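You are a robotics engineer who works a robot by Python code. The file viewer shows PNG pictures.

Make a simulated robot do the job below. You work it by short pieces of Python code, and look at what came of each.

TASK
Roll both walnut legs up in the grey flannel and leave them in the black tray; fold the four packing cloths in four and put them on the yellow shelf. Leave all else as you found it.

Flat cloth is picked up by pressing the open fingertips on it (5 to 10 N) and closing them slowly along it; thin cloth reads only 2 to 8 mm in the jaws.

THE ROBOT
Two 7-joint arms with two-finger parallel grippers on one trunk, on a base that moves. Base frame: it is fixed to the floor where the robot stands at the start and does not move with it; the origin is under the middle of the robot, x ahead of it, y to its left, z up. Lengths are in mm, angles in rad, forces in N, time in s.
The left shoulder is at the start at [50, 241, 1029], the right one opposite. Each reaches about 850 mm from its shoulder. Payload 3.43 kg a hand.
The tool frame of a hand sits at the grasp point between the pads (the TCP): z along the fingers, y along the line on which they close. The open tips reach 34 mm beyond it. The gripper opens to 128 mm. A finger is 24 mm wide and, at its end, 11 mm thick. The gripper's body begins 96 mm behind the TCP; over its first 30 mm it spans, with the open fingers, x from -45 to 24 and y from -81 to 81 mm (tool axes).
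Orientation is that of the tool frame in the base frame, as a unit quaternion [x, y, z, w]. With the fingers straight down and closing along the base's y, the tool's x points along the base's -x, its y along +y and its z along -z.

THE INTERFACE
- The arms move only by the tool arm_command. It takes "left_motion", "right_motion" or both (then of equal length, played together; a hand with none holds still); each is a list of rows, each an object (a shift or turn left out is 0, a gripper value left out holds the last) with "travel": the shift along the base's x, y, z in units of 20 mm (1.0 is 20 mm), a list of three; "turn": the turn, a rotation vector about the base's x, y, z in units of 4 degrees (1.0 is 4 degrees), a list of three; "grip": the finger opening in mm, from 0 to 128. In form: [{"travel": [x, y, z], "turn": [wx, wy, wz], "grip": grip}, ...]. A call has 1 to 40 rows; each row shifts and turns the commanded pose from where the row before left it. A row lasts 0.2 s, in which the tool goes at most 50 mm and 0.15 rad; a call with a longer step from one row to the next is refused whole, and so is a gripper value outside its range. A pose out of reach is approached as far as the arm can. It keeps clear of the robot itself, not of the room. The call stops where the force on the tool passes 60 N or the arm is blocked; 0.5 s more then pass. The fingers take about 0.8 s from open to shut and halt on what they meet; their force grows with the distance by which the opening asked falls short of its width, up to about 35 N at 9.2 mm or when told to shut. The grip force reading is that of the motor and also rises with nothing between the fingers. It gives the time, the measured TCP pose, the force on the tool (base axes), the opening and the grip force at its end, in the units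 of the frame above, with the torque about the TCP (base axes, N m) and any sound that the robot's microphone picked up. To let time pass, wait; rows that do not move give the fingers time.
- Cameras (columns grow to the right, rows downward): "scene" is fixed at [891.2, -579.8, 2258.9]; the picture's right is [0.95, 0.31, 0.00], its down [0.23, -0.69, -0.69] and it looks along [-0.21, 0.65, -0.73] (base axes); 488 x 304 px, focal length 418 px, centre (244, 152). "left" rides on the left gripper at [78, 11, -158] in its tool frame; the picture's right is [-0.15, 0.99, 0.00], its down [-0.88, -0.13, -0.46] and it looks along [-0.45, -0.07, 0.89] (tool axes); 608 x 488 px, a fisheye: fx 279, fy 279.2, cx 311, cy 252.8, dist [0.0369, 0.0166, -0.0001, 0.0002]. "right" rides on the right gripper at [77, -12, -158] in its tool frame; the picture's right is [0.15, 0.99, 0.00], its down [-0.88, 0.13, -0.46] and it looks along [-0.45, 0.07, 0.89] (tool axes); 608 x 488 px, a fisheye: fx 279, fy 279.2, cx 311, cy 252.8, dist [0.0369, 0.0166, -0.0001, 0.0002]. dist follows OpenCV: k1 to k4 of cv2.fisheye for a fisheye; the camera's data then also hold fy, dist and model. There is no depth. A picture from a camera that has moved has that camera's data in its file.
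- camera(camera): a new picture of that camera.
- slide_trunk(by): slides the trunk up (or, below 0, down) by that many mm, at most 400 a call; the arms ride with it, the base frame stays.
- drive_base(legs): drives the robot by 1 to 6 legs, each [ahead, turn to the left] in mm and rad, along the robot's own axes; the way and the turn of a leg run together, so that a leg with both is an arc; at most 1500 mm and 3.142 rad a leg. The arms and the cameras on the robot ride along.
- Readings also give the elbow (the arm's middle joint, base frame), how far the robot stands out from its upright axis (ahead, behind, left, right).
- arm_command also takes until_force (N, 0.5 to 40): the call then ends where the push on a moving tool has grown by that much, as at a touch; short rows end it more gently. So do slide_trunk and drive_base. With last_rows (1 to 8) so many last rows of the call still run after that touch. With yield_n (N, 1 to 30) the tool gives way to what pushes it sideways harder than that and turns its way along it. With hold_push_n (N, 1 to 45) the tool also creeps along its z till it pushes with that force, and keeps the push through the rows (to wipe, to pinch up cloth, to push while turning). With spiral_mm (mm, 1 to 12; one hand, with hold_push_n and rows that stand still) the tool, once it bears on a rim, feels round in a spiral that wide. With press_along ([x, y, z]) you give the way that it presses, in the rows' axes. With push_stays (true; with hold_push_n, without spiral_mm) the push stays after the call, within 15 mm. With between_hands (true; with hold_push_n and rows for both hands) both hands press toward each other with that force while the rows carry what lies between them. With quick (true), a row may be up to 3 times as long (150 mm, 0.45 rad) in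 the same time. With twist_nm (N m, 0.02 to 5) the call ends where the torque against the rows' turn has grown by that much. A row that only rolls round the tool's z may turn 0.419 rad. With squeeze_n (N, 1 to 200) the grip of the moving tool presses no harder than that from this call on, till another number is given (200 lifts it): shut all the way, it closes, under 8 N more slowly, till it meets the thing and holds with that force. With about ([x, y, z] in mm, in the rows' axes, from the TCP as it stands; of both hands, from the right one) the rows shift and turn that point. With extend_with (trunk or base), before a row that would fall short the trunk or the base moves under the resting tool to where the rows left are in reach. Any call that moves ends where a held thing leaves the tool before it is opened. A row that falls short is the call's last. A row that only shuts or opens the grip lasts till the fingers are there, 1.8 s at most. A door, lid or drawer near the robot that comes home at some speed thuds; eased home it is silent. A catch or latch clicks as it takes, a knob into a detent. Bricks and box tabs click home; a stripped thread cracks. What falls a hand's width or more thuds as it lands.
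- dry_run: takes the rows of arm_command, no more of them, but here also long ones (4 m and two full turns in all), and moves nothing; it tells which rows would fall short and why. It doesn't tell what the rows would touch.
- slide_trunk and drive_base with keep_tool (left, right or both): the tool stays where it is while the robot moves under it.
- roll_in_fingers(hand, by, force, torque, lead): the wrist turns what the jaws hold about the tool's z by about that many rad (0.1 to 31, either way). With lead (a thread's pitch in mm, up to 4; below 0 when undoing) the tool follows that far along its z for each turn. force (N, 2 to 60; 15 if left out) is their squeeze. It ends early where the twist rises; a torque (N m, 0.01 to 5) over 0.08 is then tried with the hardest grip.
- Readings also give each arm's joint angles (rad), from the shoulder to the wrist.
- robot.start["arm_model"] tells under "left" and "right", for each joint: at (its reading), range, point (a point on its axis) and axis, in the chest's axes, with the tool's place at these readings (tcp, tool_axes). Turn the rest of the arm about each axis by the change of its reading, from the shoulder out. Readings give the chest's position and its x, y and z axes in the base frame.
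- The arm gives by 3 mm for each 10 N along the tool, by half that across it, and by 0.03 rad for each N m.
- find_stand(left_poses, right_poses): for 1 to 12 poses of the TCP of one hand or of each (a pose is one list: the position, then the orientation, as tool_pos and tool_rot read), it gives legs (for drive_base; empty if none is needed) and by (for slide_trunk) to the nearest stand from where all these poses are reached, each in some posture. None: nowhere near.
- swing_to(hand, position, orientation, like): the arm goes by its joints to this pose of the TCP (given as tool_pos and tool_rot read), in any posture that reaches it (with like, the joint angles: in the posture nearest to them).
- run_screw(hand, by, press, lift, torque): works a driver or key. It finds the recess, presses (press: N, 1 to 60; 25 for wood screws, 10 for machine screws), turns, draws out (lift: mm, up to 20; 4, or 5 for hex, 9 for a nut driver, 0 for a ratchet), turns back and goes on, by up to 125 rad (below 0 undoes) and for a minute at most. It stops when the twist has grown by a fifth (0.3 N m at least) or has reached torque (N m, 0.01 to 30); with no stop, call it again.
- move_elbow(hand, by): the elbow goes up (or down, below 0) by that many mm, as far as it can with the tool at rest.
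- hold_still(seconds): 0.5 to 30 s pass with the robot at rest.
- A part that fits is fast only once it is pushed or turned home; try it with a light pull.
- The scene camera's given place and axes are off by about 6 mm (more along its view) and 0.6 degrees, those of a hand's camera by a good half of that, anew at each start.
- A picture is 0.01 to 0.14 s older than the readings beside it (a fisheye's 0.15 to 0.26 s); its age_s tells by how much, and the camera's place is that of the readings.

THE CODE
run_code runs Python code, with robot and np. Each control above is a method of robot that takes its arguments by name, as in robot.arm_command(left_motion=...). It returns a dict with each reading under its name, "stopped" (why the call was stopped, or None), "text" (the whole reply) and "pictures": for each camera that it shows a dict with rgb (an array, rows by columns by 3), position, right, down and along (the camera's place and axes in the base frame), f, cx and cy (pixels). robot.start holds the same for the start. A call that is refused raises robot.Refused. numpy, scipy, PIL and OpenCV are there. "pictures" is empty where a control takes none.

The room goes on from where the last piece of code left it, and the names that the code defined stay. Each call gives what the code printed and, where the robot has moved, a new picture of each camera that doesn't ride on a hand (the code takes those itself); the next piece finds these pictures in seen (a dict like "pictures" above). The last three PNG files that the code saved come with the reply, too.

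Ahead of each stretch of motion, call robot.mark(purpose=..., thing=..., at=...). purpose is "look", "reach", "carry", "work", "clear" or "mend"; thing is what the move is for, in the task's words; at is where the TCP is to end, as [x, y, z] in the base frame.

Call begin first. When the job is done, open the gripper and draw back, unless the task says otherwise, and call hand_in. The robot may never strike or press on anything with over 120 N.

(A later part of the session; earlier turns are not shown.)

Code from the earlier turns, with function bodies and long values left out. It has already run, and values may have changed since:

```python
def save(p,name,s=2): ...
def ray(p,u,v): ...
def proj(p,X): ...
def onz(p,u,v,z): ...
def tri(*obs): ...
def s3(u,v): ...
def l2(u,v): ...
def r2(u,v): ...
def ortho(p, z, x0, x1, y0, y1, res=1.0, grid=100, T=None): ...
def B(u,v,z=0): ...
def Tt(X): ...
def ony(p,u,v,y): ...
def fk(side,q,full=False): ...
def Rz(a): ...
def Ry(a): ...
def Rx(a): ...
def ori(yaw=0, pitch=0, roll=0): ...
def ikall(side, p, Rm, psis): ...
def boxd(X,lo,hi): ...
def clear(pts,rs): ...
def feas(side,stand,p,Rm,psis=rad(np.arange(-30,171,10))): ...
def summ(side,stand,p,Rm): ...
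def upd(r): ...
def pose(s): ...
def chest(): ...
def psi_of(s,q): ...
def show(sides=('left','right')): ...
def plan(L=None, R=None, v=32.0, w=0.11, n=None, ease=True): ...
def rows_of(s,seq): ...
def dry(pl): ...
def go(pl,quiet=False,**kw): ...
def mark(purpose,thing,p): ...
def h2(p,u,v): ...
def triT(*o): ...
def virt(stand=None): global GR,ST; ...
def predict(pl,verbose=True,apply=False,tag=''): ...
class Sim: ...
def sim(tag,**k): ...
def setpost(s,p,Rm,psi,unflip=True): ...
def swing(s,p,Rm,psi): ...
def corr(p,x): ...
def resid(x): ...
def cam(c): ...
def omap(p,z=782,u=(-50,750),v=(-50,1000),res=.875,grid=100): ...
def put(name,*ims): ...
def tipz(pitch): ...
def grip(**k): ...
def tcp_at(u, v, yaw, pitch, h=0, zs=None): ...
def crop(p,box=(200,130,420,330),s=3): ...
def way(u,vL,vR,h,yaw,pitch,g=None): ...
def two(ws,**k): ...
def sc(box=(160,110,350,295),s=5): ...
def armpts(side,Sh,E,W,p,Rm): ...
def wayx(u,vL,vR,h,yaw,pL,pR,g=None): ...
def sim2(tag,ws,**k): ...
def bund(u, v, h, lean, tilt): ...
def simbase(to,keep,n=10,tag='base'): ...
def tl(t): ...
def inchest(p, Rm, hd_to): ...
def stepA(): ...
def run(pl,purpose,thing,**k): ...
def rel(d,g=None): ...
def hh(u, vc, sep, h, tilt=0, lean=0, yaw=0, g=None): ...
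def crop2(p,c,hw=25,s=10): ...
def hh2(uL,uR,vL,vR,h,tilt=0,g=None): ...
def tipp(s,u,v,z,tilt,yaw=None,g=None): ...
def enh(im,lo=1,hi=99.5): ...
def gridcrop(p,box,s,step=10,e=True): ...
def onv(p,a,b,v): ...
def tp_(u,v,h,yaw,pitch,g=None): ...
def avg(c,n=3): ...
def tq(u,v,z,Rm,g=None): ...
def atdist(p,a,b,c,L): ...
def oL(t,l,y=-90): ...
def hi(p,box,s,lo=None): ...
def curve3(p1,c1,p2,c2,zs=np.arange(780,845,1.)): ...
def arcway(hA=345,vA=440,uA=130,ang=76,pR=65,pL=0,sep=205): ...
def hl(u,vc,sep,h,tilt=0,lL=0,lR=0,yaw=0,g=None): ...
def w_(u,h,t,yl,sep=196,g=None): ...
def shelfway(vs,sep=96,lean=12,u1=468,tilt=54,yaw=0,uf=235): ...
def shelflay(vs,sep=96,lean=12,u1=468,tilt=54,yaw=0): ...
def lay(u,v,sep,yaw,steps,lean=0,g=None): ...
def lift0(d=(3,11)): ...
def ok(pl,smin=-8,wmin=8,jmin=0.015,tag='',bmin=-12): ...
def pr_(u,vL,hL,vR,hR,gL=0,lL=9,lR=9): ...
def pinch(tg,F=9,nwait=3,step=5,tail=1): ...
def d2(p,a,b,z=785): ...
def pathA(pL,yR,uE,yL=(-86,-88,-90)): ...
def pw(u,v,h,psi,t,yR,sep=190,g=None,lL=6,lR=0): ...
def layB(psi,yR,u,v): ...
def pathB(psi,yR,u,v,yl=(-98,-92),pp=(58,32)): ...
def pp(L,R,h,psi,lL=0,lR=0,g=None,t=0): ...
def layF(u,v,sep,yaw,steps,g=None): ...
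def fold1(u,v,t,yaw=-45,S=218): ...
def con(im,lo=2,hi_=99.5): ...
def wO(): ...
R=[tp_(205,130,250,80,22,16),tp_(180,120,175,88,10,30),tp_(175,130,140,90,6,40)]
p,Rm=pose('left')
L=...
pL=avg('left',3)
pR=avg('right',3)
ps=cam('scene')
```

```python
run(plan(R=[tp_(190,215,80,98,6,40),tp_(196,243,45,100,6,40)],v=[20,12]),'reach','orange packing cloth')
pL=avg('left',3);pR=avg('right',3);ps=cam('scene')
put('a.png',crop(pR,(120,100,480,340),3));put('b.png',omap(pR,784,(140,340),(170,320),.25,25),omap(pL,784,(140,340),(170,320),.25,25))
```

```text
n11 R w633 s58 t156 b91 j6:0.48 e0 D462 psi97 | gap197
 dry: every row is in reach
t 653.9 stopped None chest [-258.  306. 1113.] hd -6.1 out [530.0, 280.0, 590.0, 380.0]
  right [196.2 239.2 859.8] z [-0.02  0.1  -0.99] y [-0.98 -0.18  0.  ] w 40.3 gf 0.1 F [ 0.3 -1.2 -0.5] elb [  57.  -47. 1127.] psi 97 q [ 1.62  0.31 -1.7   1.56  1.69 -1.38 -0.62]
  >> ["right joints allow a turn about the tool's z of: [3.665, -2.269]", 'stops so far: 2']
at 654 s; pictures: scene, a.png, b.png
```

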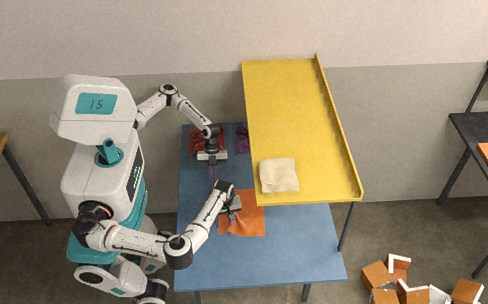

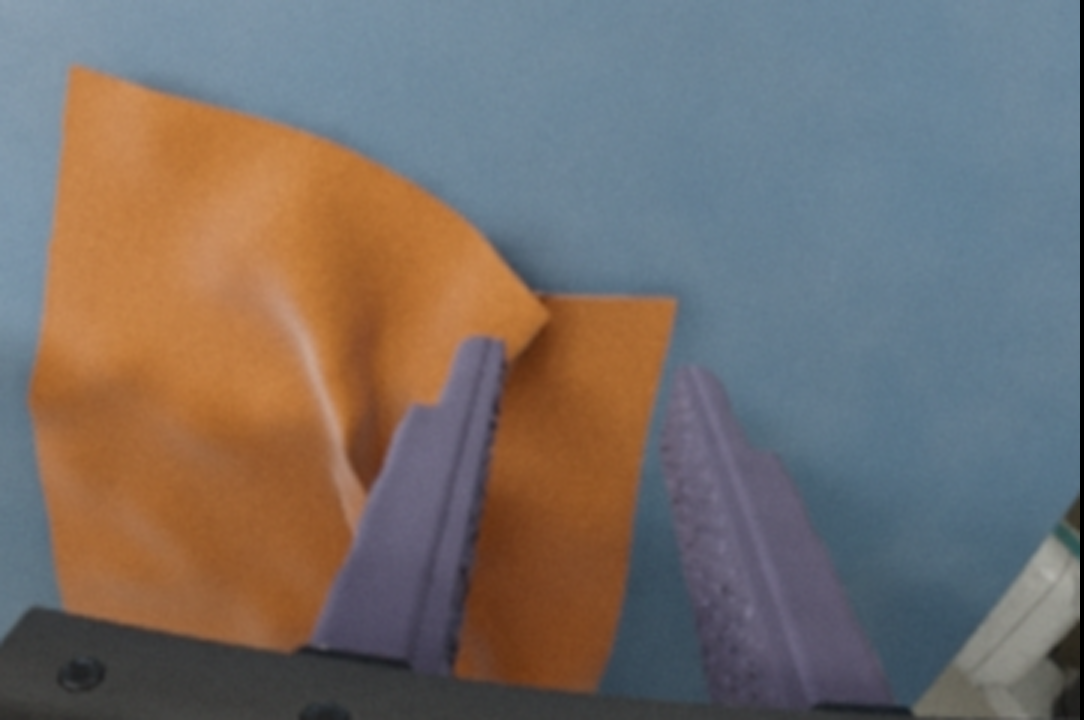

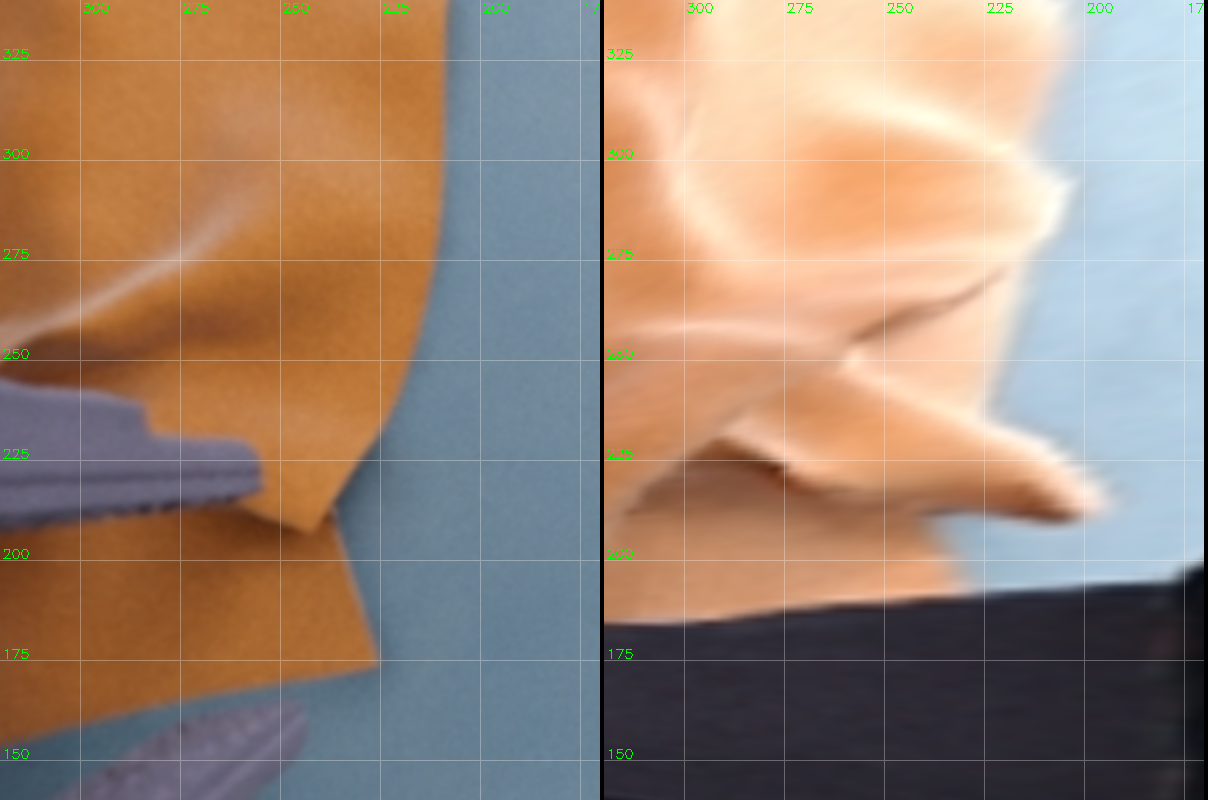

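```python
run(plan(R=[tp_(176,243,24,101,5,38),tp_(175,243,8,101,5,38),tp_(184,245,6,101,5,38),tp_(197,247,6,101,5,38)],v=[12,8,7,7]),'reach','orange packing cloth',quiet=True)
pR=cam('right');pL=cam('left')
put('a.png',crop(pR,(180,140,420,320),4),crop(pL,(330,240,450,330),4))
show()
```

```text
n10 R w625 s66 t117 b87 j6:0.64 e0 D469 psi97 | gap187
 dry: every row is in reach
t 656.4 stopped None chest [-258.  306. 1112.] hd -6.1 out [530.0, 280.0, 590.0, 370.0]
  left [158.6 462.9 830.5] z [-0.01 -0.49 -0.87] y [ 1.   -0.   -0.01] w 2.2 gf 35.5 F [ 0.1  0.5 -2.7] elb [ -34.  807. 1058.] psi 86 q [ 1.1   1.19 -1.28  2.04  1.69 -1.12 -0.72]
  right [198.1 243.8 820.8] z [-0.02  0.09 -1.  ] y [-0.98 -0.19 -0.  ] w 37.4 gf 0.0 F [-1.2 -0.4 -1.1] elb [  61.  -37. 1110.] psi 98 q [ 1.57  0.28 -1.75  1.52  1.64 -1.32 -0.63]
  >> ["right joints allow a turn about the tool's z of: [3.665, -2.269]", 'stops so far: 2']
at 656 s; pictures: scene, a.png
```

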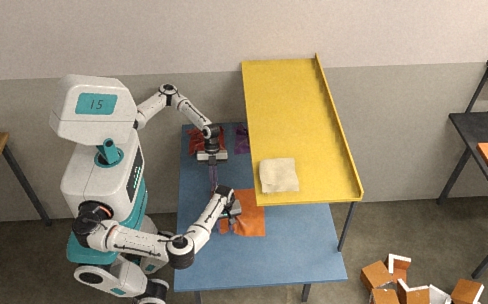

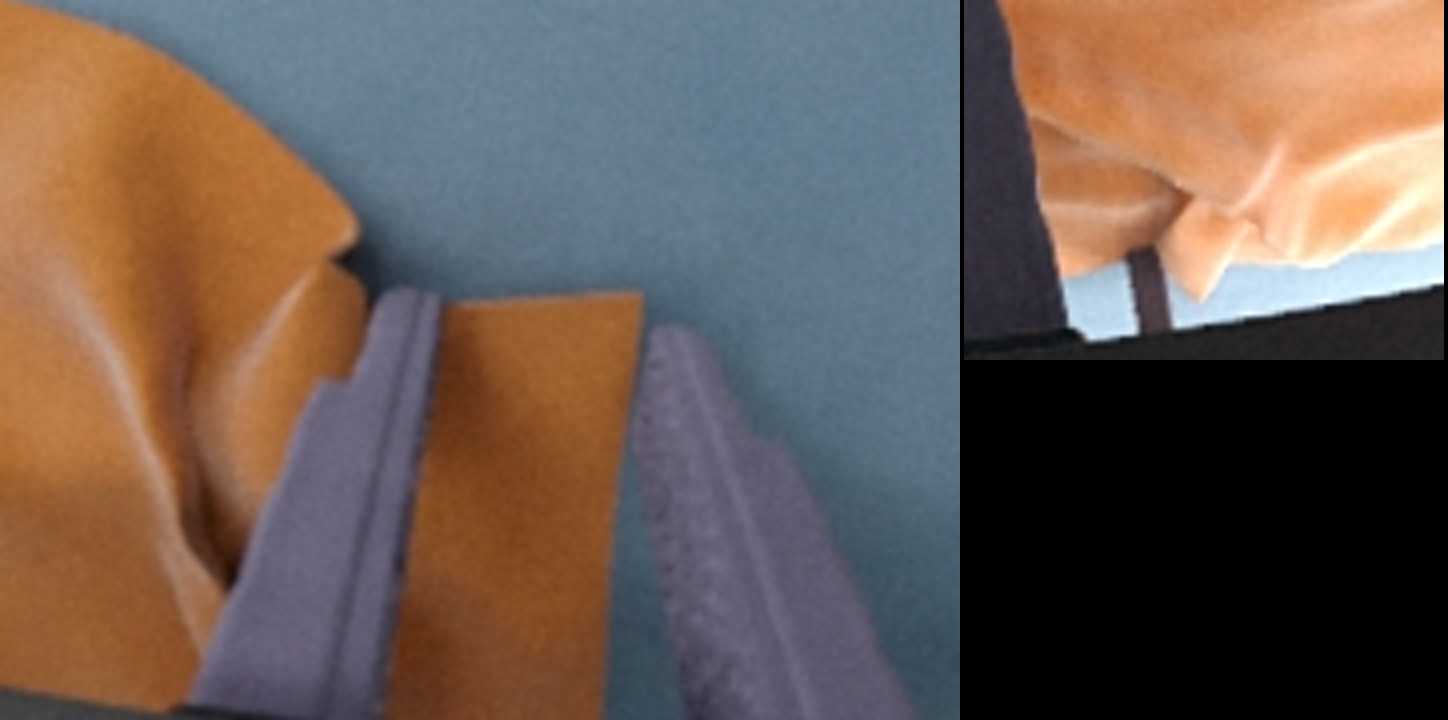

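```python
pR=avg('right',3)
for x,y in((340.5,213),(291,215.5),(331,315)):print(Tt(onz(pR,x,y,782)).round(1))
put('b.png',omap(pR,782,(140,300),(190,320),.2,10))
```

```text
[184.1 227.9 782. ]
[218.4 242.4 782. ]
[152.  328.4 782. ]
at 656 s; pictures: b.png
```

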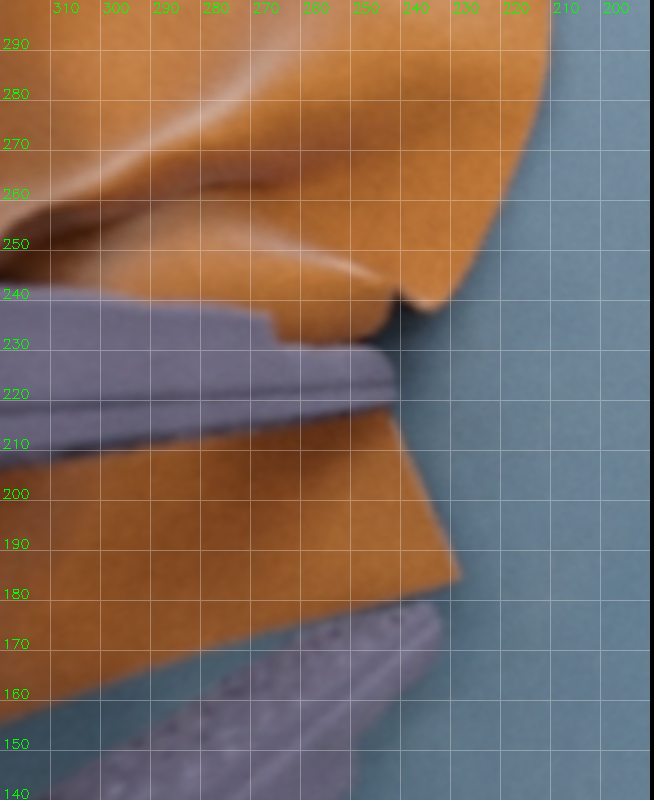

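```python
run(plan(R=[tp_(206,254,7,106,5,38)],v=8),'reach','orange packing cloth',quiet=True)
pR=cam('right')
put('b.png',omap(pR,782,(140,300),(190,320),.2,10))
```

```text
n3 R w613 s70 t118 b83 j2:0.64 e0 D481 psi98 | gap177
 dry: every row is in reach
at 657 s; pictures: scene, b.png
```

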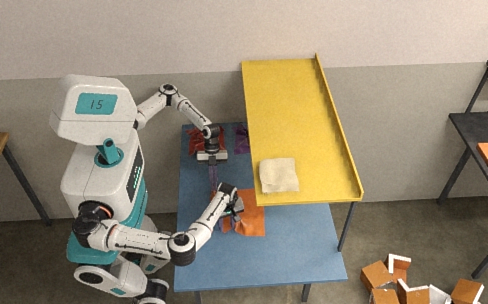

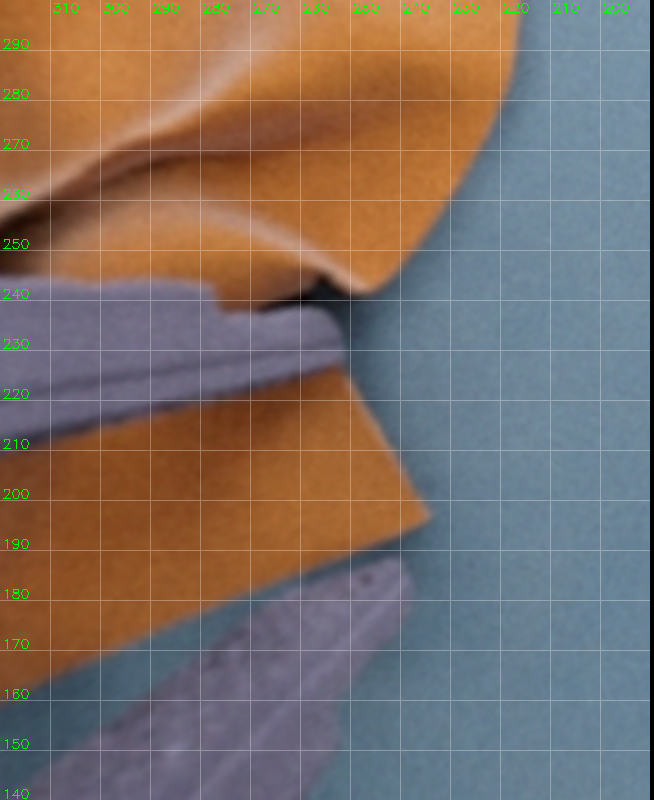

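```python
run(plan(R=[tp_(205,254,-0.6,108,5,38),tp_(200,252,-0.6,108,5,38),tp_(178,243,-0.6,104,5,38),tp_(178,243,8,104,5,38),tp_(188,247,8,103,5,38)],v=[5,5,9,6,7]),'work','orange packing cloth',quiet=True)
pR=cam('right')
put('b.png',omap(pR,782,(120,280),(190,320),.2,10))
```

```text
n10 R w612 s72 t111 b83 j2:0.64 e0 D482 psi98 | gap175
 dry: every row is in reach
at 660 s; pictures: scene, b.png
```

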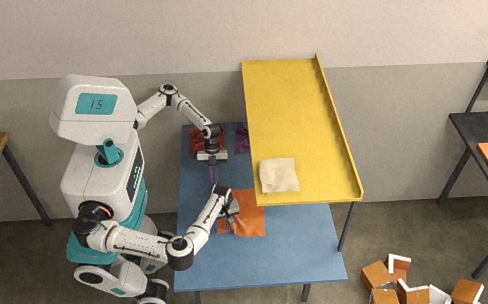

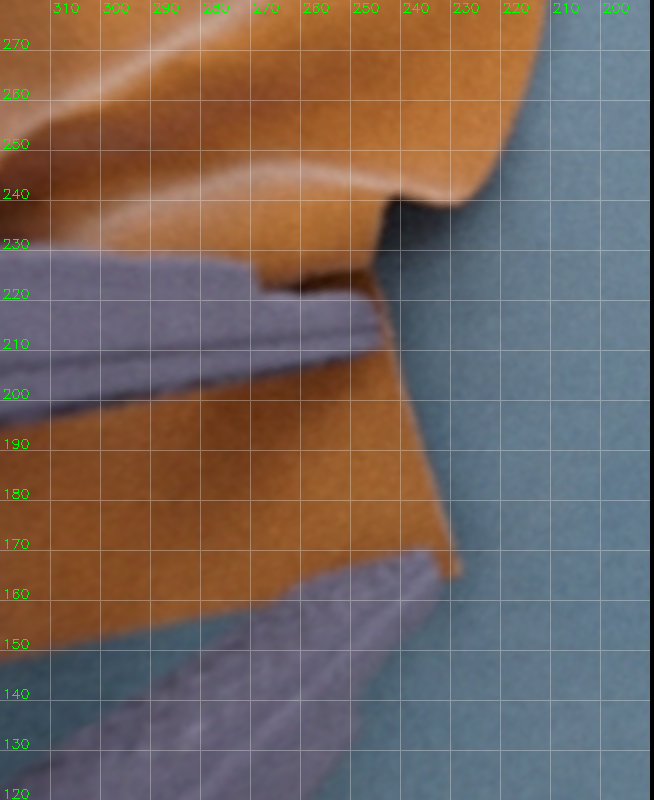

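```python
t=tp_(189.5,250,2,103,5)[0];mark('reach','orange packing cloth',t)
pinch({'right':t},F=9)
pR=cam('right')
put('a.png',crop(pR,(180,140,420,320),4))
```

```text
t 667.6 stopped None chest [-259.  306. 1112.] hd -6.1 out [520.0, 280.0, 590.0, 370.0]
  right [191.6 247.7 816.4] z [-0.01  0.08 -1.  ] y [-0.97 -0.23 -0.01] w 4.0 gf 4.3 F [ 0.3 -0.5  8.7] elb [  61.  -36. 1104.] psi 97 q [ 1.55  0.27 -1.74  1.55  1.6  -1.32 -0.64]
  >> ["right joints allow a turn about the tool's z of: [3.665, -2.269]", 'stops so far: 2']
at 668 s; pictures: scene, a.png
```

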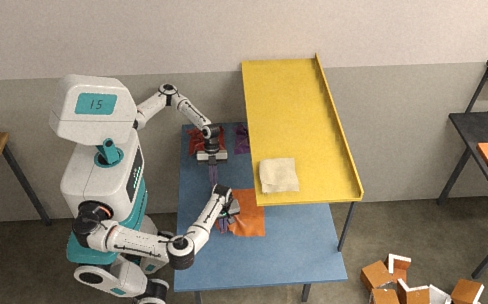

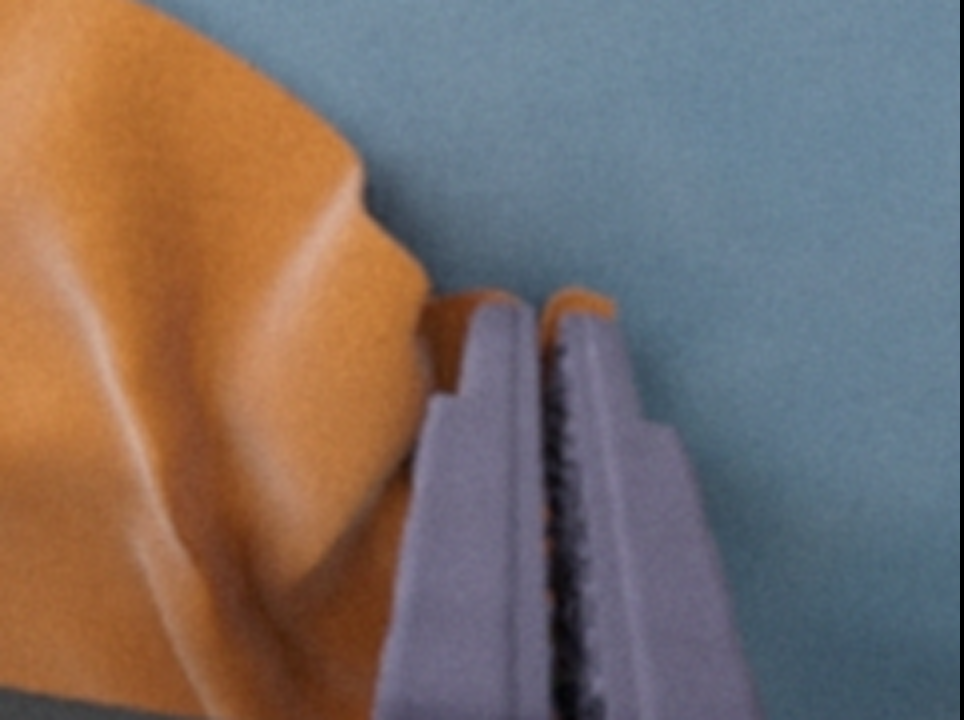

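```python
S=210
pL_,RL=pose('left');pR_,RR=pose('right')
ws=[((pL_,RL,0),(pR_+[0,0,3],RR,0)),((pL_+[0,0,2],RL,0),(pR_+[0,0,11],RR,0)),hl(172,345,204,60,2,28,5,6,0),hl(160,342,S,135,10,26,5,1,0)]
run(two(ws,v=[3,6,14,20]),'work','orange packing cloth')
pL=cam('left');pR=cam('right');ps=cam('scene')
put('a.png',pL['rgb'],pR['rgb']);put('b.png',crop(ps,(170,150,290,260),8))
```

```text
n12 L w30 s106 t117 b149 j4:0.27 e0 D354 psi81 | R w619 s79 t113 b87 j6:0.58 e0 D464 psi98 | gap180
 dry: every row is in reach
t 670.5 stopped None chest [-258.  306. 1113.] hd -6.1 out [470.0, 280.0, 600.0, 410.0]
  left [152.9 462.  945.6] z [ 0.16 -0.44 -0.89] y [0.98 0.01 0.17] w 2.2 gf 34.9 F [ 1.5  0.2 -0.9] elb [ -40.  816. 1094.] psi 81 q [ 1.33  1.25 -1.14  2.24  1.7  -1.29 -0.52]
  right [154.3 232.8 944.1] z [ 0.16  0.09 -0.98] y [-0.99 -0.02 -0.17] w 1.8 gf 35.4 F [-0.2  1.4 -2. ] elb [  36.  -79. 1178.] psi 98 q [ 1.8   0.43 -1.61  1.91  1.64 -1.42 -0.22]
  >> ["left joints allow a turn about the tool's z of: [2.443, -3.491]", "right joints allow a turn about the tool's z of: [3.142, -2.793]", 'stops so far: 2']
at 671 s; pictures: scene, a.png, b.png
```

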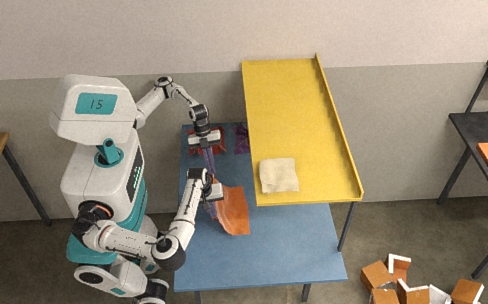

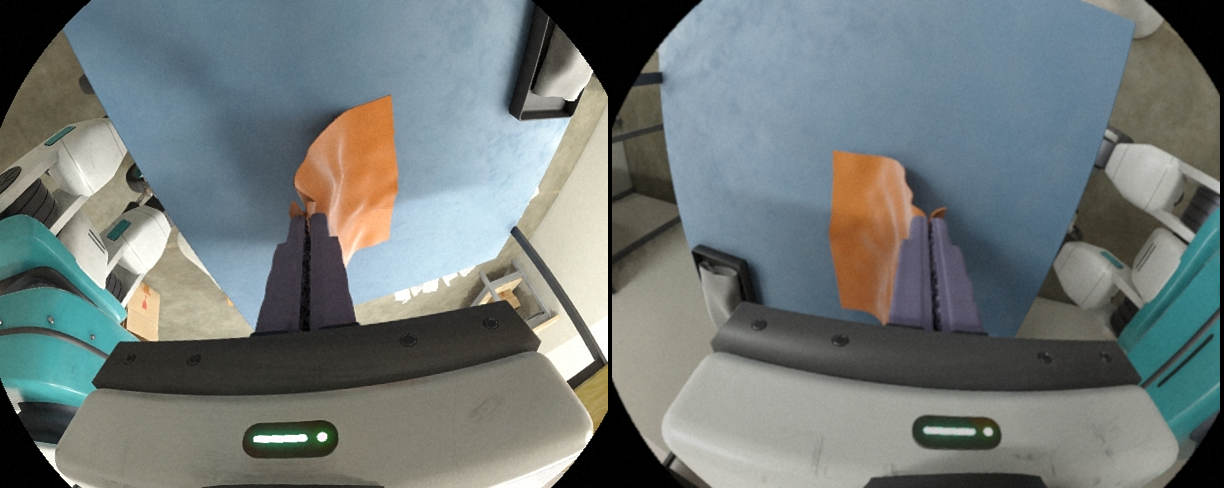

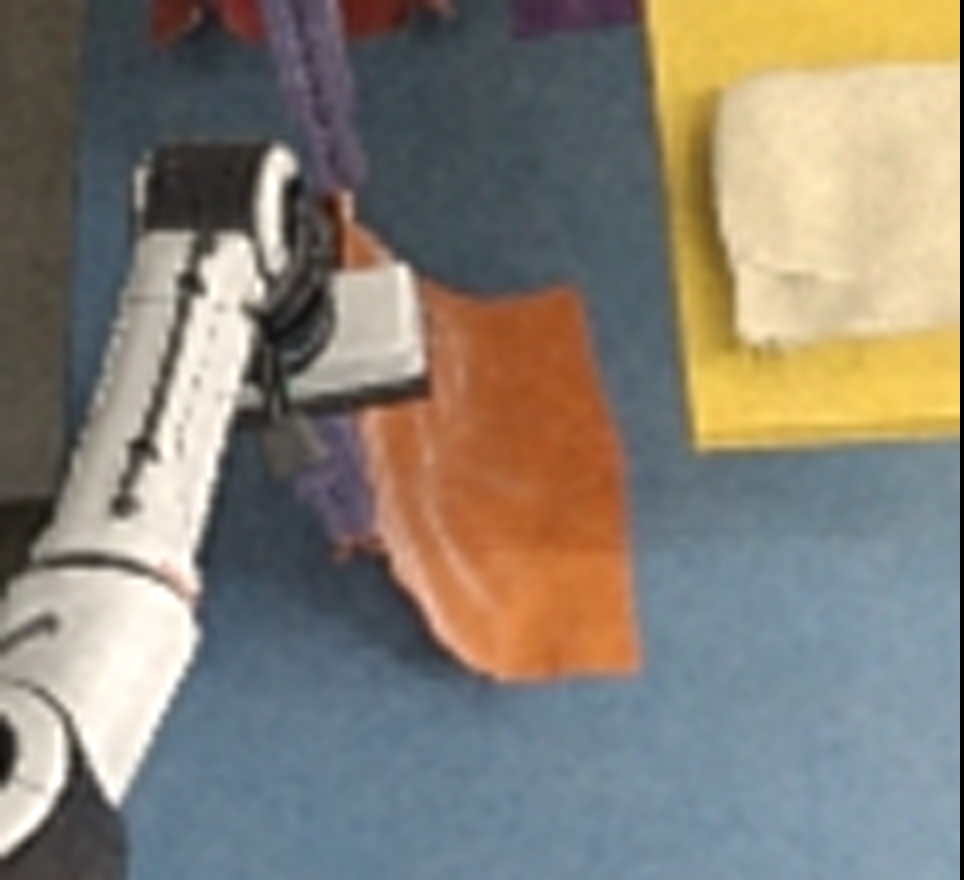

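```python
ws=[hl(118,338,S,70,4,22,4,0,0),hl(80,336,S,32,-6,20,3,0,0),hl(76,336,S,22,-8,20,3,0,0),hl(85,336,S,13,-8,20,3,0,0)]
pl=two(ws,v=[20,18,10,8])
run(pl,'work','orange packing cloth',quiet=True)
ws=[hl(86,336,S,14,-8,20,3,0,24),hl(88,336,S+4,44,-6,16,3,0,24),hl(150,335,224,78,0,6,4,0,40),hl(172,335,224,72,0,4,4,0,40)]
pl=two(ws,v=[8,12,22,16])
for s in pl: pl[s]=[pl[s][0]]*1+pl[s]
run(pl,'reach','orange packing cloth')
pL=avg('left',3);pR=avg('right',3);ps=cam('scene')
put('a.png',pL['rgb'],pR['rgb']);put('b.png',omap(pL,782,(20,340),(340,500),.33,25),omap(pR,782,(20,340),(170,330),.33,25))
```

```text
n11 L w30 s112 t110 b104 j4:0.21 e0 D311 psi86 | R w644 s108 t115 b101 j4:0.53 e0 D393 psi97 | gap177
 dry: every row is in reach
          n11 L w46 s82 t110 b109 j4:0.27 e0 D363 psi82 | R w644 s82 t116 b100 j6:0.57 e0 D431 psi97 | gap150
 dry: every row is in reach
t 675.8 stopped None chest [-258.  306. 1113.] hd -6.1 out [500.0, 280.0, 530.0, 400.0]
  left [171.7 449.9 887.3] z [-0.   -0.08 -1.  ] y [ 1.  0. -0.] w 40.3 gf 0.1 F [ 0.7 -0.2 -1.4] elb [  53.  740. 1081.] psi 81 q [ 1.4   0.87 -1.33  2.    1.54 -1.65 -0.34]
  right [171.6 220.7 886.8] z [-0.    0.06 -1.  ] y [-1.  0.  0.] w 39.6 gf 0.0 F [ 0.4  1.1 -1.1] elb [  47.  -67. 1143.] psi 97 q [ 1.68  0.38 -1.68  1.7   1.69 -1.44 -0.36]
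  >> ["left joints allow a turn about the tool's z of: [2.618, -3.316]", "right joints allow a turn about the tool's z of: [3.84, -2.618]", 'stops so far: 2']
at 676 s; pictures: scene, a.png, b.png
```

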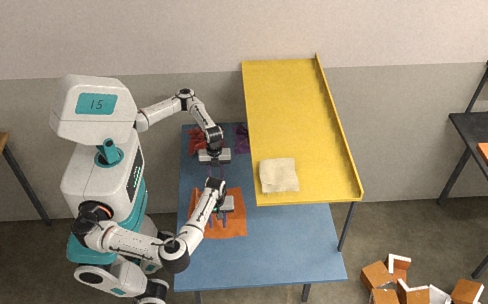

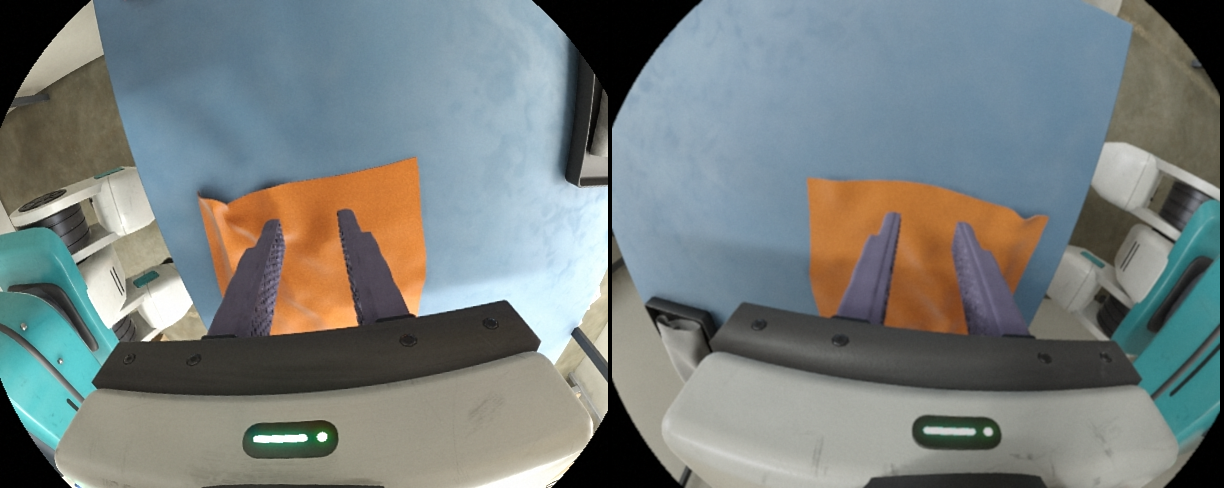

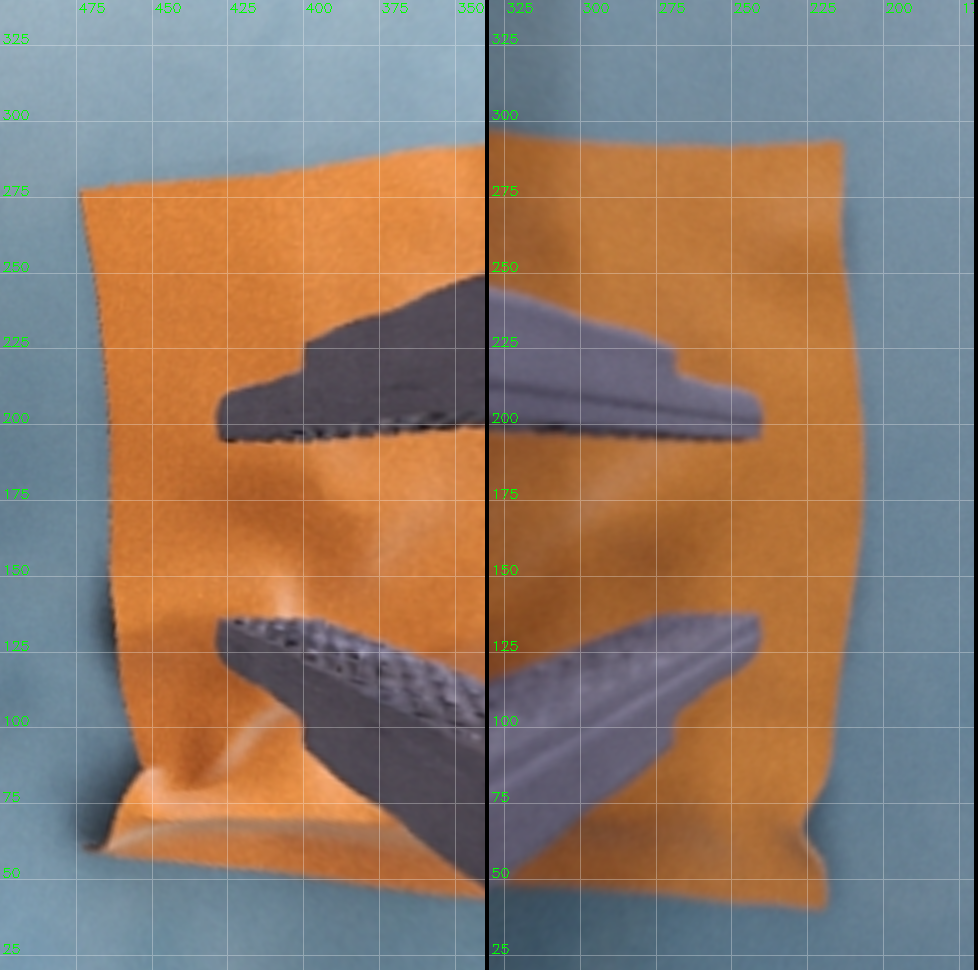

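```python
Lp,Rp=(156.5,446),(169.5,226)
run(two([pp(Lp,Rp,30,3,4,4,40),pp(Lp,Rp,11,3,4,4,40)],v=[16,9]),'reach','orange packing cloth',quiet=True)
t=pp(Lp,Rp,2,3,4,4)
pinch({'left':t[0][0],'right':t[1][0]},F=10)
pL=cam('left');pR=cam('right')
put('a.png',crop(pL,(170,120,470,340),2),crop(pR,(170,120,470,340),2))
```

```text
n7 L w101 s86 t122 b149 j6:0.38 e0 D359 psi83 | R w651 s83 t122 b98 j6:0.58 e0 D433 psi97 | gap147
 dry: every row is in reach
t 686.3 stopped None chest [-260.  306. 1113.] hd -6.1 out [500.0, 280.0, 530.0, 390.0]
  left [156.  447.3 816.2] z [ 0.01 -0.06 -1.  ] y [1.   0.06 0.  ] w 4.3 gf 5.4 F [-1.   0.1 11. ] elb [  46.  742. 1055.] psi 84 q [ 1.28  0.87 -1.44  2.04  1.38 -1.51 -0.25]
  right [169.7 224.9 816.3] z [ 0.    0.07 -1.  ] y [-1.   -0.06 -0.01] w 4.0 gf 5.0 F [1.8 0.2 8.2] elb [  51.  -63. 1106.] psi 97 q [ 1.56  0.37 -1.75  1.69  1.56 -1.32 -0.41]
  >> ["left joints allow a turn about the tool's z of: [2.618, -3.316]", "right joints allow a turn about the tool's z of: [3.316, -2.443]", 'stops so far: 2']
at 686 s; pictures: scene, a.png
```

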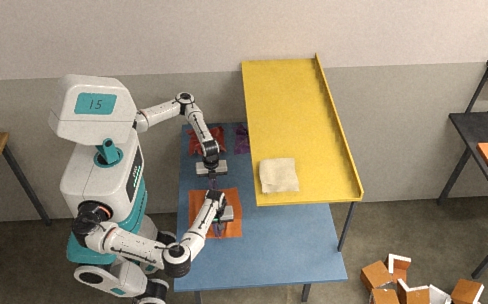

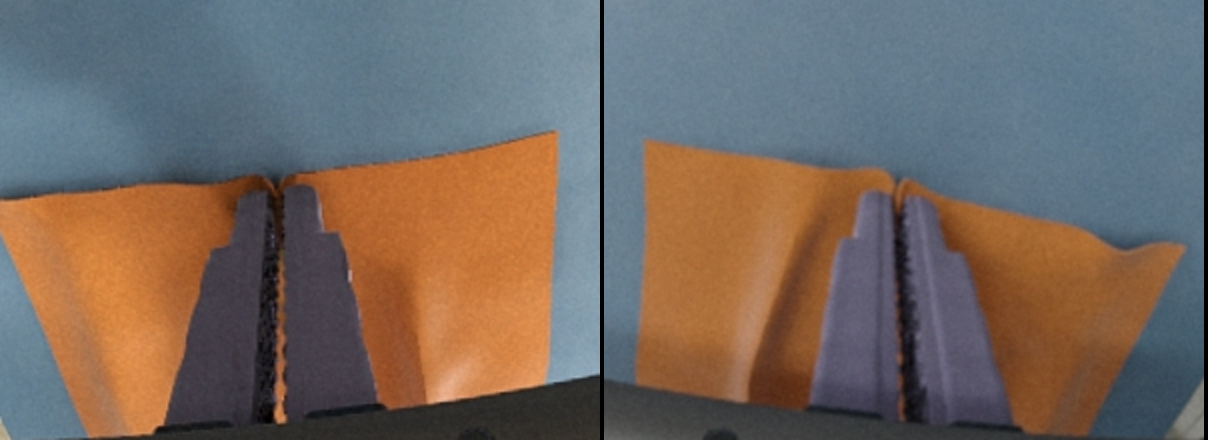

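```python
S=217
ws=lift0()+[hl(163,336,S,55,0,3,3,3,0),hl(168,333,S,120,4,2,2,0,0),hl(198,303,S,156,16,0,0,-26,0),hl(230,261,S,146,25,0,0,-44,0)]
run(two(ws,v=[3,6,14,20,22,20]),'work','orange packing cloth')
pL=cam('left');pR=cam('right');ps=cam('scene')
put('a.png',crop(pL,(170,120,470,340),2),crop(pR,(170,120,470,340),2));put('b.png',crop(ps,(170,150,290,260),8))
```

```text
n19 L w103 s-1 t113 b127 j6:0.28 e0 D429 psi78 | R w601 s88 t113 b81 j6:0.35 e0 D434 psi110 | gap113
 dry: every row is in reach
t 690.6 stopped None chest [-258.  306. 1113.] hd -6.1 out [580.0, 280.0, 480.0, 360.0]
  left [295.1 350.  952.1] z [ 0.3  -0.29 -0.91] y [ 0.65 -0.63  0.42] w 2.5 gf 35.0 F [-0.3 -0.4 -1. ] elb [  93.  680. 1095.] psi 78 q [ 1.48  0.64 -1.28  1.72  1.36 -1.42 -1.18]
  right [144.6 191.8 952.4] z [ 0.3  -0.29 -0.91] y [-0.65  0.64 -0.42] w 1.8 gf 34.6 F [-0.8  0.5 -0.1] elb [  42.  -34. 1220.] psi 109 q [ 1.94  0.28 -1.74  1.97  1.56 -1.66  0.75]
  >> ["left joints allow a turn about the tool's z of: [1.745, -4.538]", "right joints allow a turn about the tool's z of: [2.269, -3.665]", 'stops so far: 2']
at 691 s; pictures: scene, a.png, b.png
```

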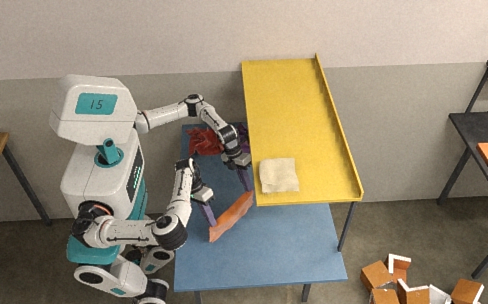

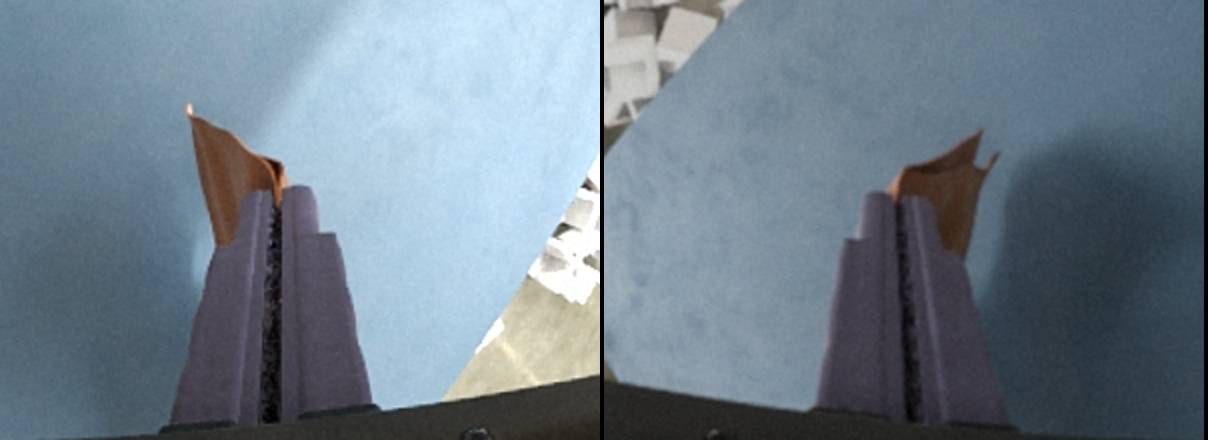

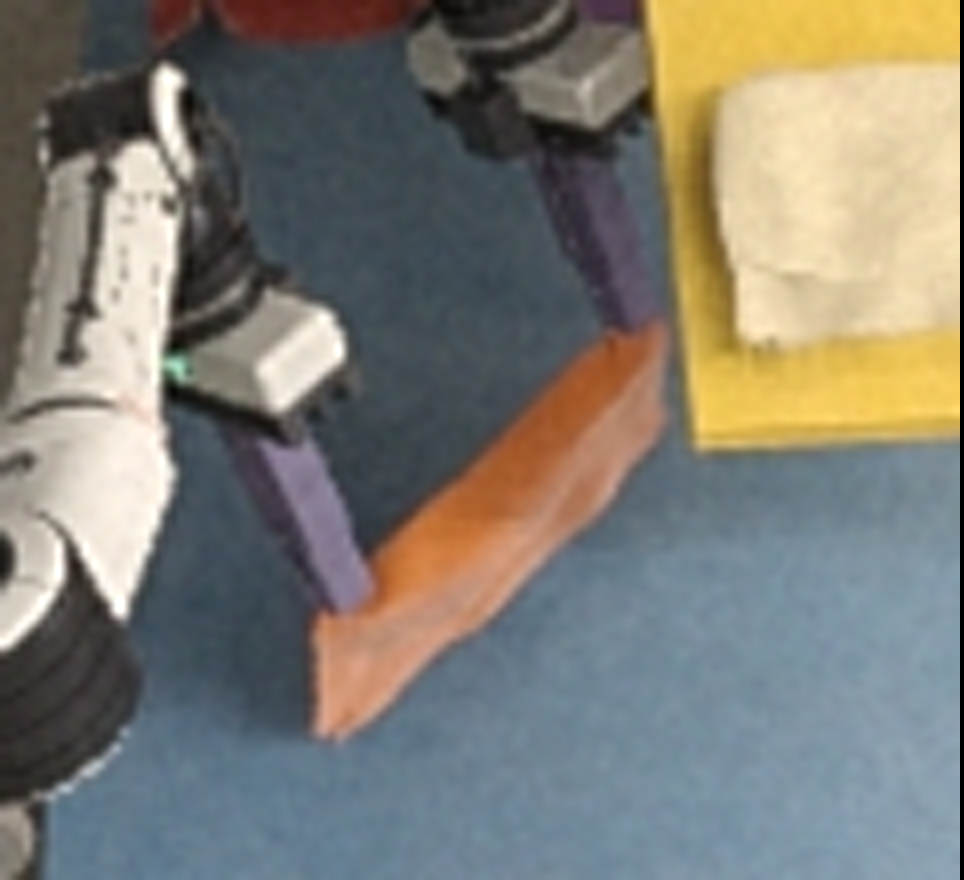

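```python
ws=lay(232,258,S,-45,[(14,116,27),(62,62,28),(108,22,28),(122,12,28)])
run(two(ws,v=[14,22,20,10]),'work','orange packing cloth',quiet=True)
ws=lay(232,258,S,-45,[(122,14,28),(126,46,20)],g=22)+[hl(170,322,172,80,6,5,4,-15,44),hl(184,306,122,62,0,9,2,46,46)]
run(two(ws,v=[8,14,24,24]),'reach','orange packing cloth')
ps=cam('scene');pL=avg('left',4);pR=avg('right',5)
put('a.png',pL['rgb'],pR['rgb']);put('b.png',con(omap(pR,783,(120,340),(150,400),.25,25)));put('c.png',omap(pL,786,(20,260),(220,470),.25,25))
```

```text
n12 L w64 s12 t80 b128 j4:0.37 e0 D425 psi85 | R w506 s132 t80 b10 j2:0.24 e0 D374 psi109 | gap113
 dry: every row is in reach
          n20 L w64 s83 t82 b113 j6:0.37 e0 D368 psi78 | R w506 s22 t82 b10 j2:0.25 e0 D508 psi96 | gap57
 dry: every row is in reach
t 698.5 stopped None chest [-258.  306. 1113.] hd -6.1 out [580.0, 280.0, 460.0, 320.0]
  left [136.3 351.9 876.6] z [ 0.12 -0.1  -0.99] y [0.7  0.71 0.01] w 44.3 gf 0.1 F [ 0.7  1.8 -2.4] elb [  92.  672. 1056.] psi 77 q [ 1.34  0.6  -1.33  2.11  1.34 -1.66  0.79]
  right [228.3 263.4 876.7] z [-0.02  0.02 -1.  ] y [-0.69 -0.72 -0.  ] w 46.8 gf 0.0 F [ 1.1  0.2 -0.5] elb [  71.    4. 1127.] psi 95 q [ 1.62  0.14 -1.65  1.32  1.67 -1.51 -1.31]
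  >> ["left joints allow a turn about the tool's z of: [3.84, -2.269]", "right joints allow a turn about the tool's z of: [4.363, -1.571]", 'stops so far: 2']
at 698 s; pictures: scene, a.png, b.png, c.png
```

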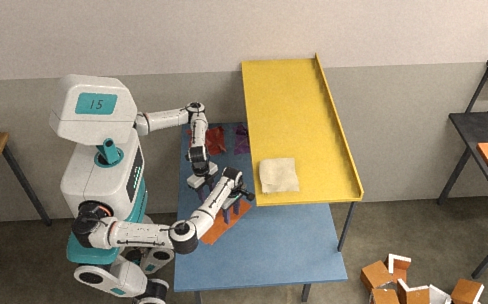

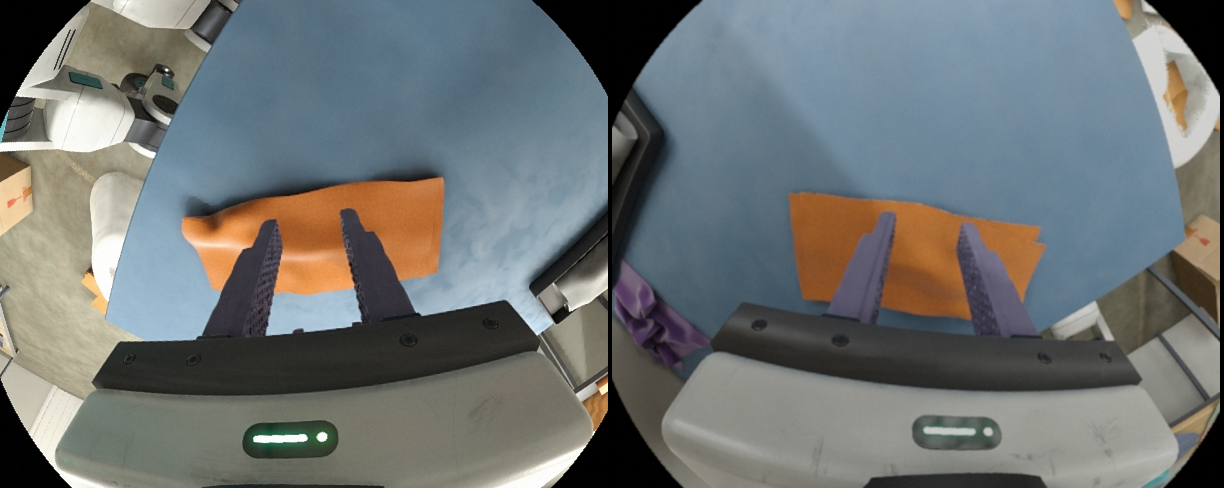

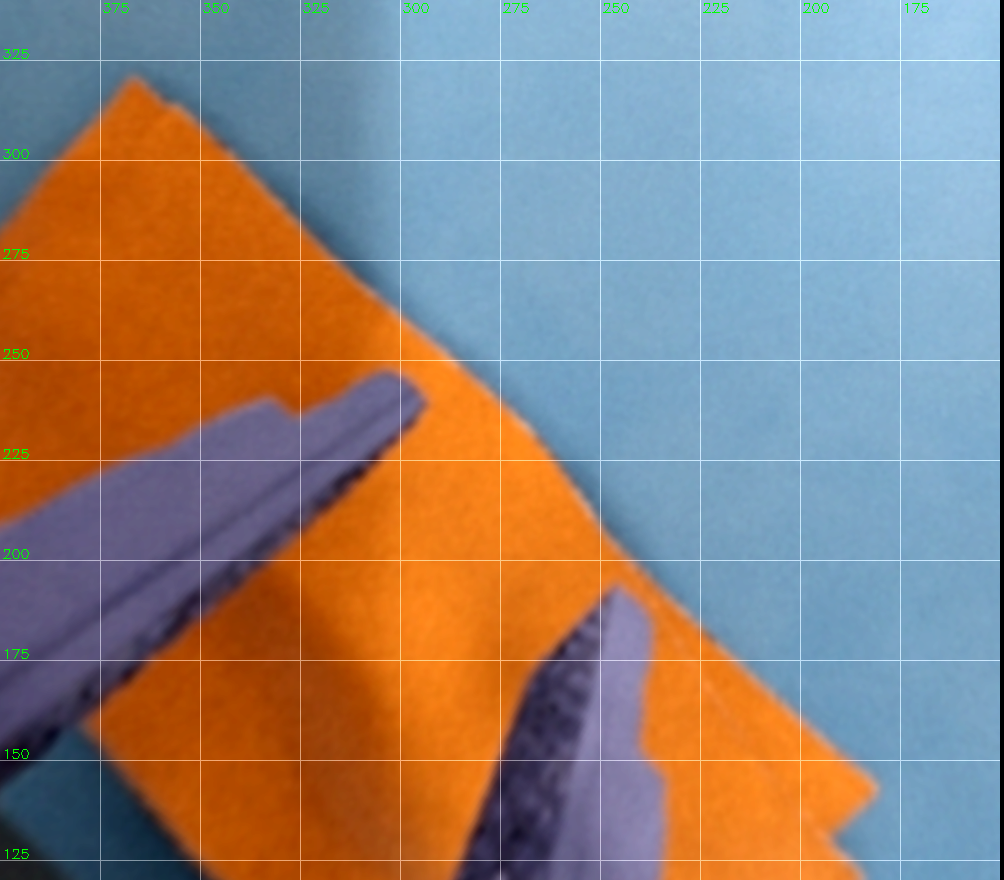

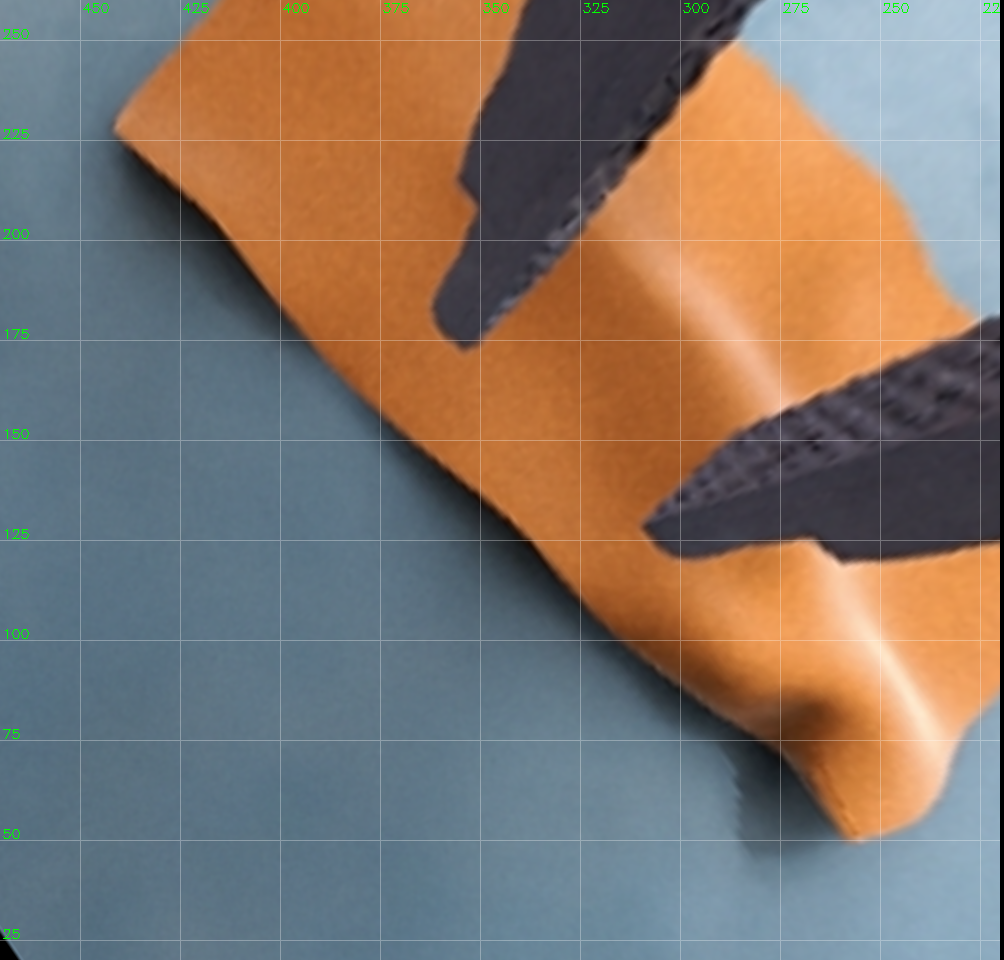

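```python
Lp=(140,349)
R=[tp_(222,275,14,136,2,46),tp_(221,276,0.5,136,2,46),tp_(221,276,0.5,136,2,46),tp_(210.5,286.5,0.5,136,2,46),tp_(210.5,286.5,9,136,2,46),tp_(228,269,10,136,2,46)]
L=[tp_(135,354,40,-44,9,46)]+[tp_(135,354,30,-44,9,46)]*4+[tp_(*Lp,16,-44,7,46)]
run(plan(L,R,v=[16,7,1,5,6,10]),'work','orange packing cloth')
pL=avg('left',3);pR=avg('right',5)
put('a.png',crop(pL,(170,120,470,340),2),crop(pR,(170,120,470,340),2));put('b.png',con(omap(pR,783,(160,300),(200,340),.2,10)))
```

```text
n14 L w164 s147 t127 b109 j6:0.36 e0 D347 psi78 | R w551 s28 t112 b65 j2:0.49 e0 D513 psi95 | gap37
 dry: every row is in reach
t 701.5 stopped None chest [-258.  306. 1114.] hd -6.1 out [580.0, 280.0, 460.0, 320.0]
  left [137.2 352.7 830.8] z [ 0.09 -0.09 -0.99] y [ 0.7   0.72 -0.  ] w 44.3 gf 0.1 F [ 0.9 -0.2 -0.5] elb [  88.  672. 1037.] psi 78 q [ 1.27  0.6  -1.41  2.07  1.26 -1.59  0.77]
  right [229.  268.1 824.8] z [-0.03  0.03 -1.  ] y [-0.7  -0.72 -0.  ] w 46.1 gf 0.0 F [-1.7 -0.8 -0.5] elb [  73.   12. 1101.] psi 95 q [ 1.54  0.11 -1.7   1.28  1.61 -1.43 -1.32]
  >> ["left joints allow a turn about the tool's z of: [3.84, -2.443]", "right joints allow a turn about the tool's z of: [4.363, -1.571]", 'stops so far: 2']
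at 702 s; pictures: scene, a.png, b.png
```

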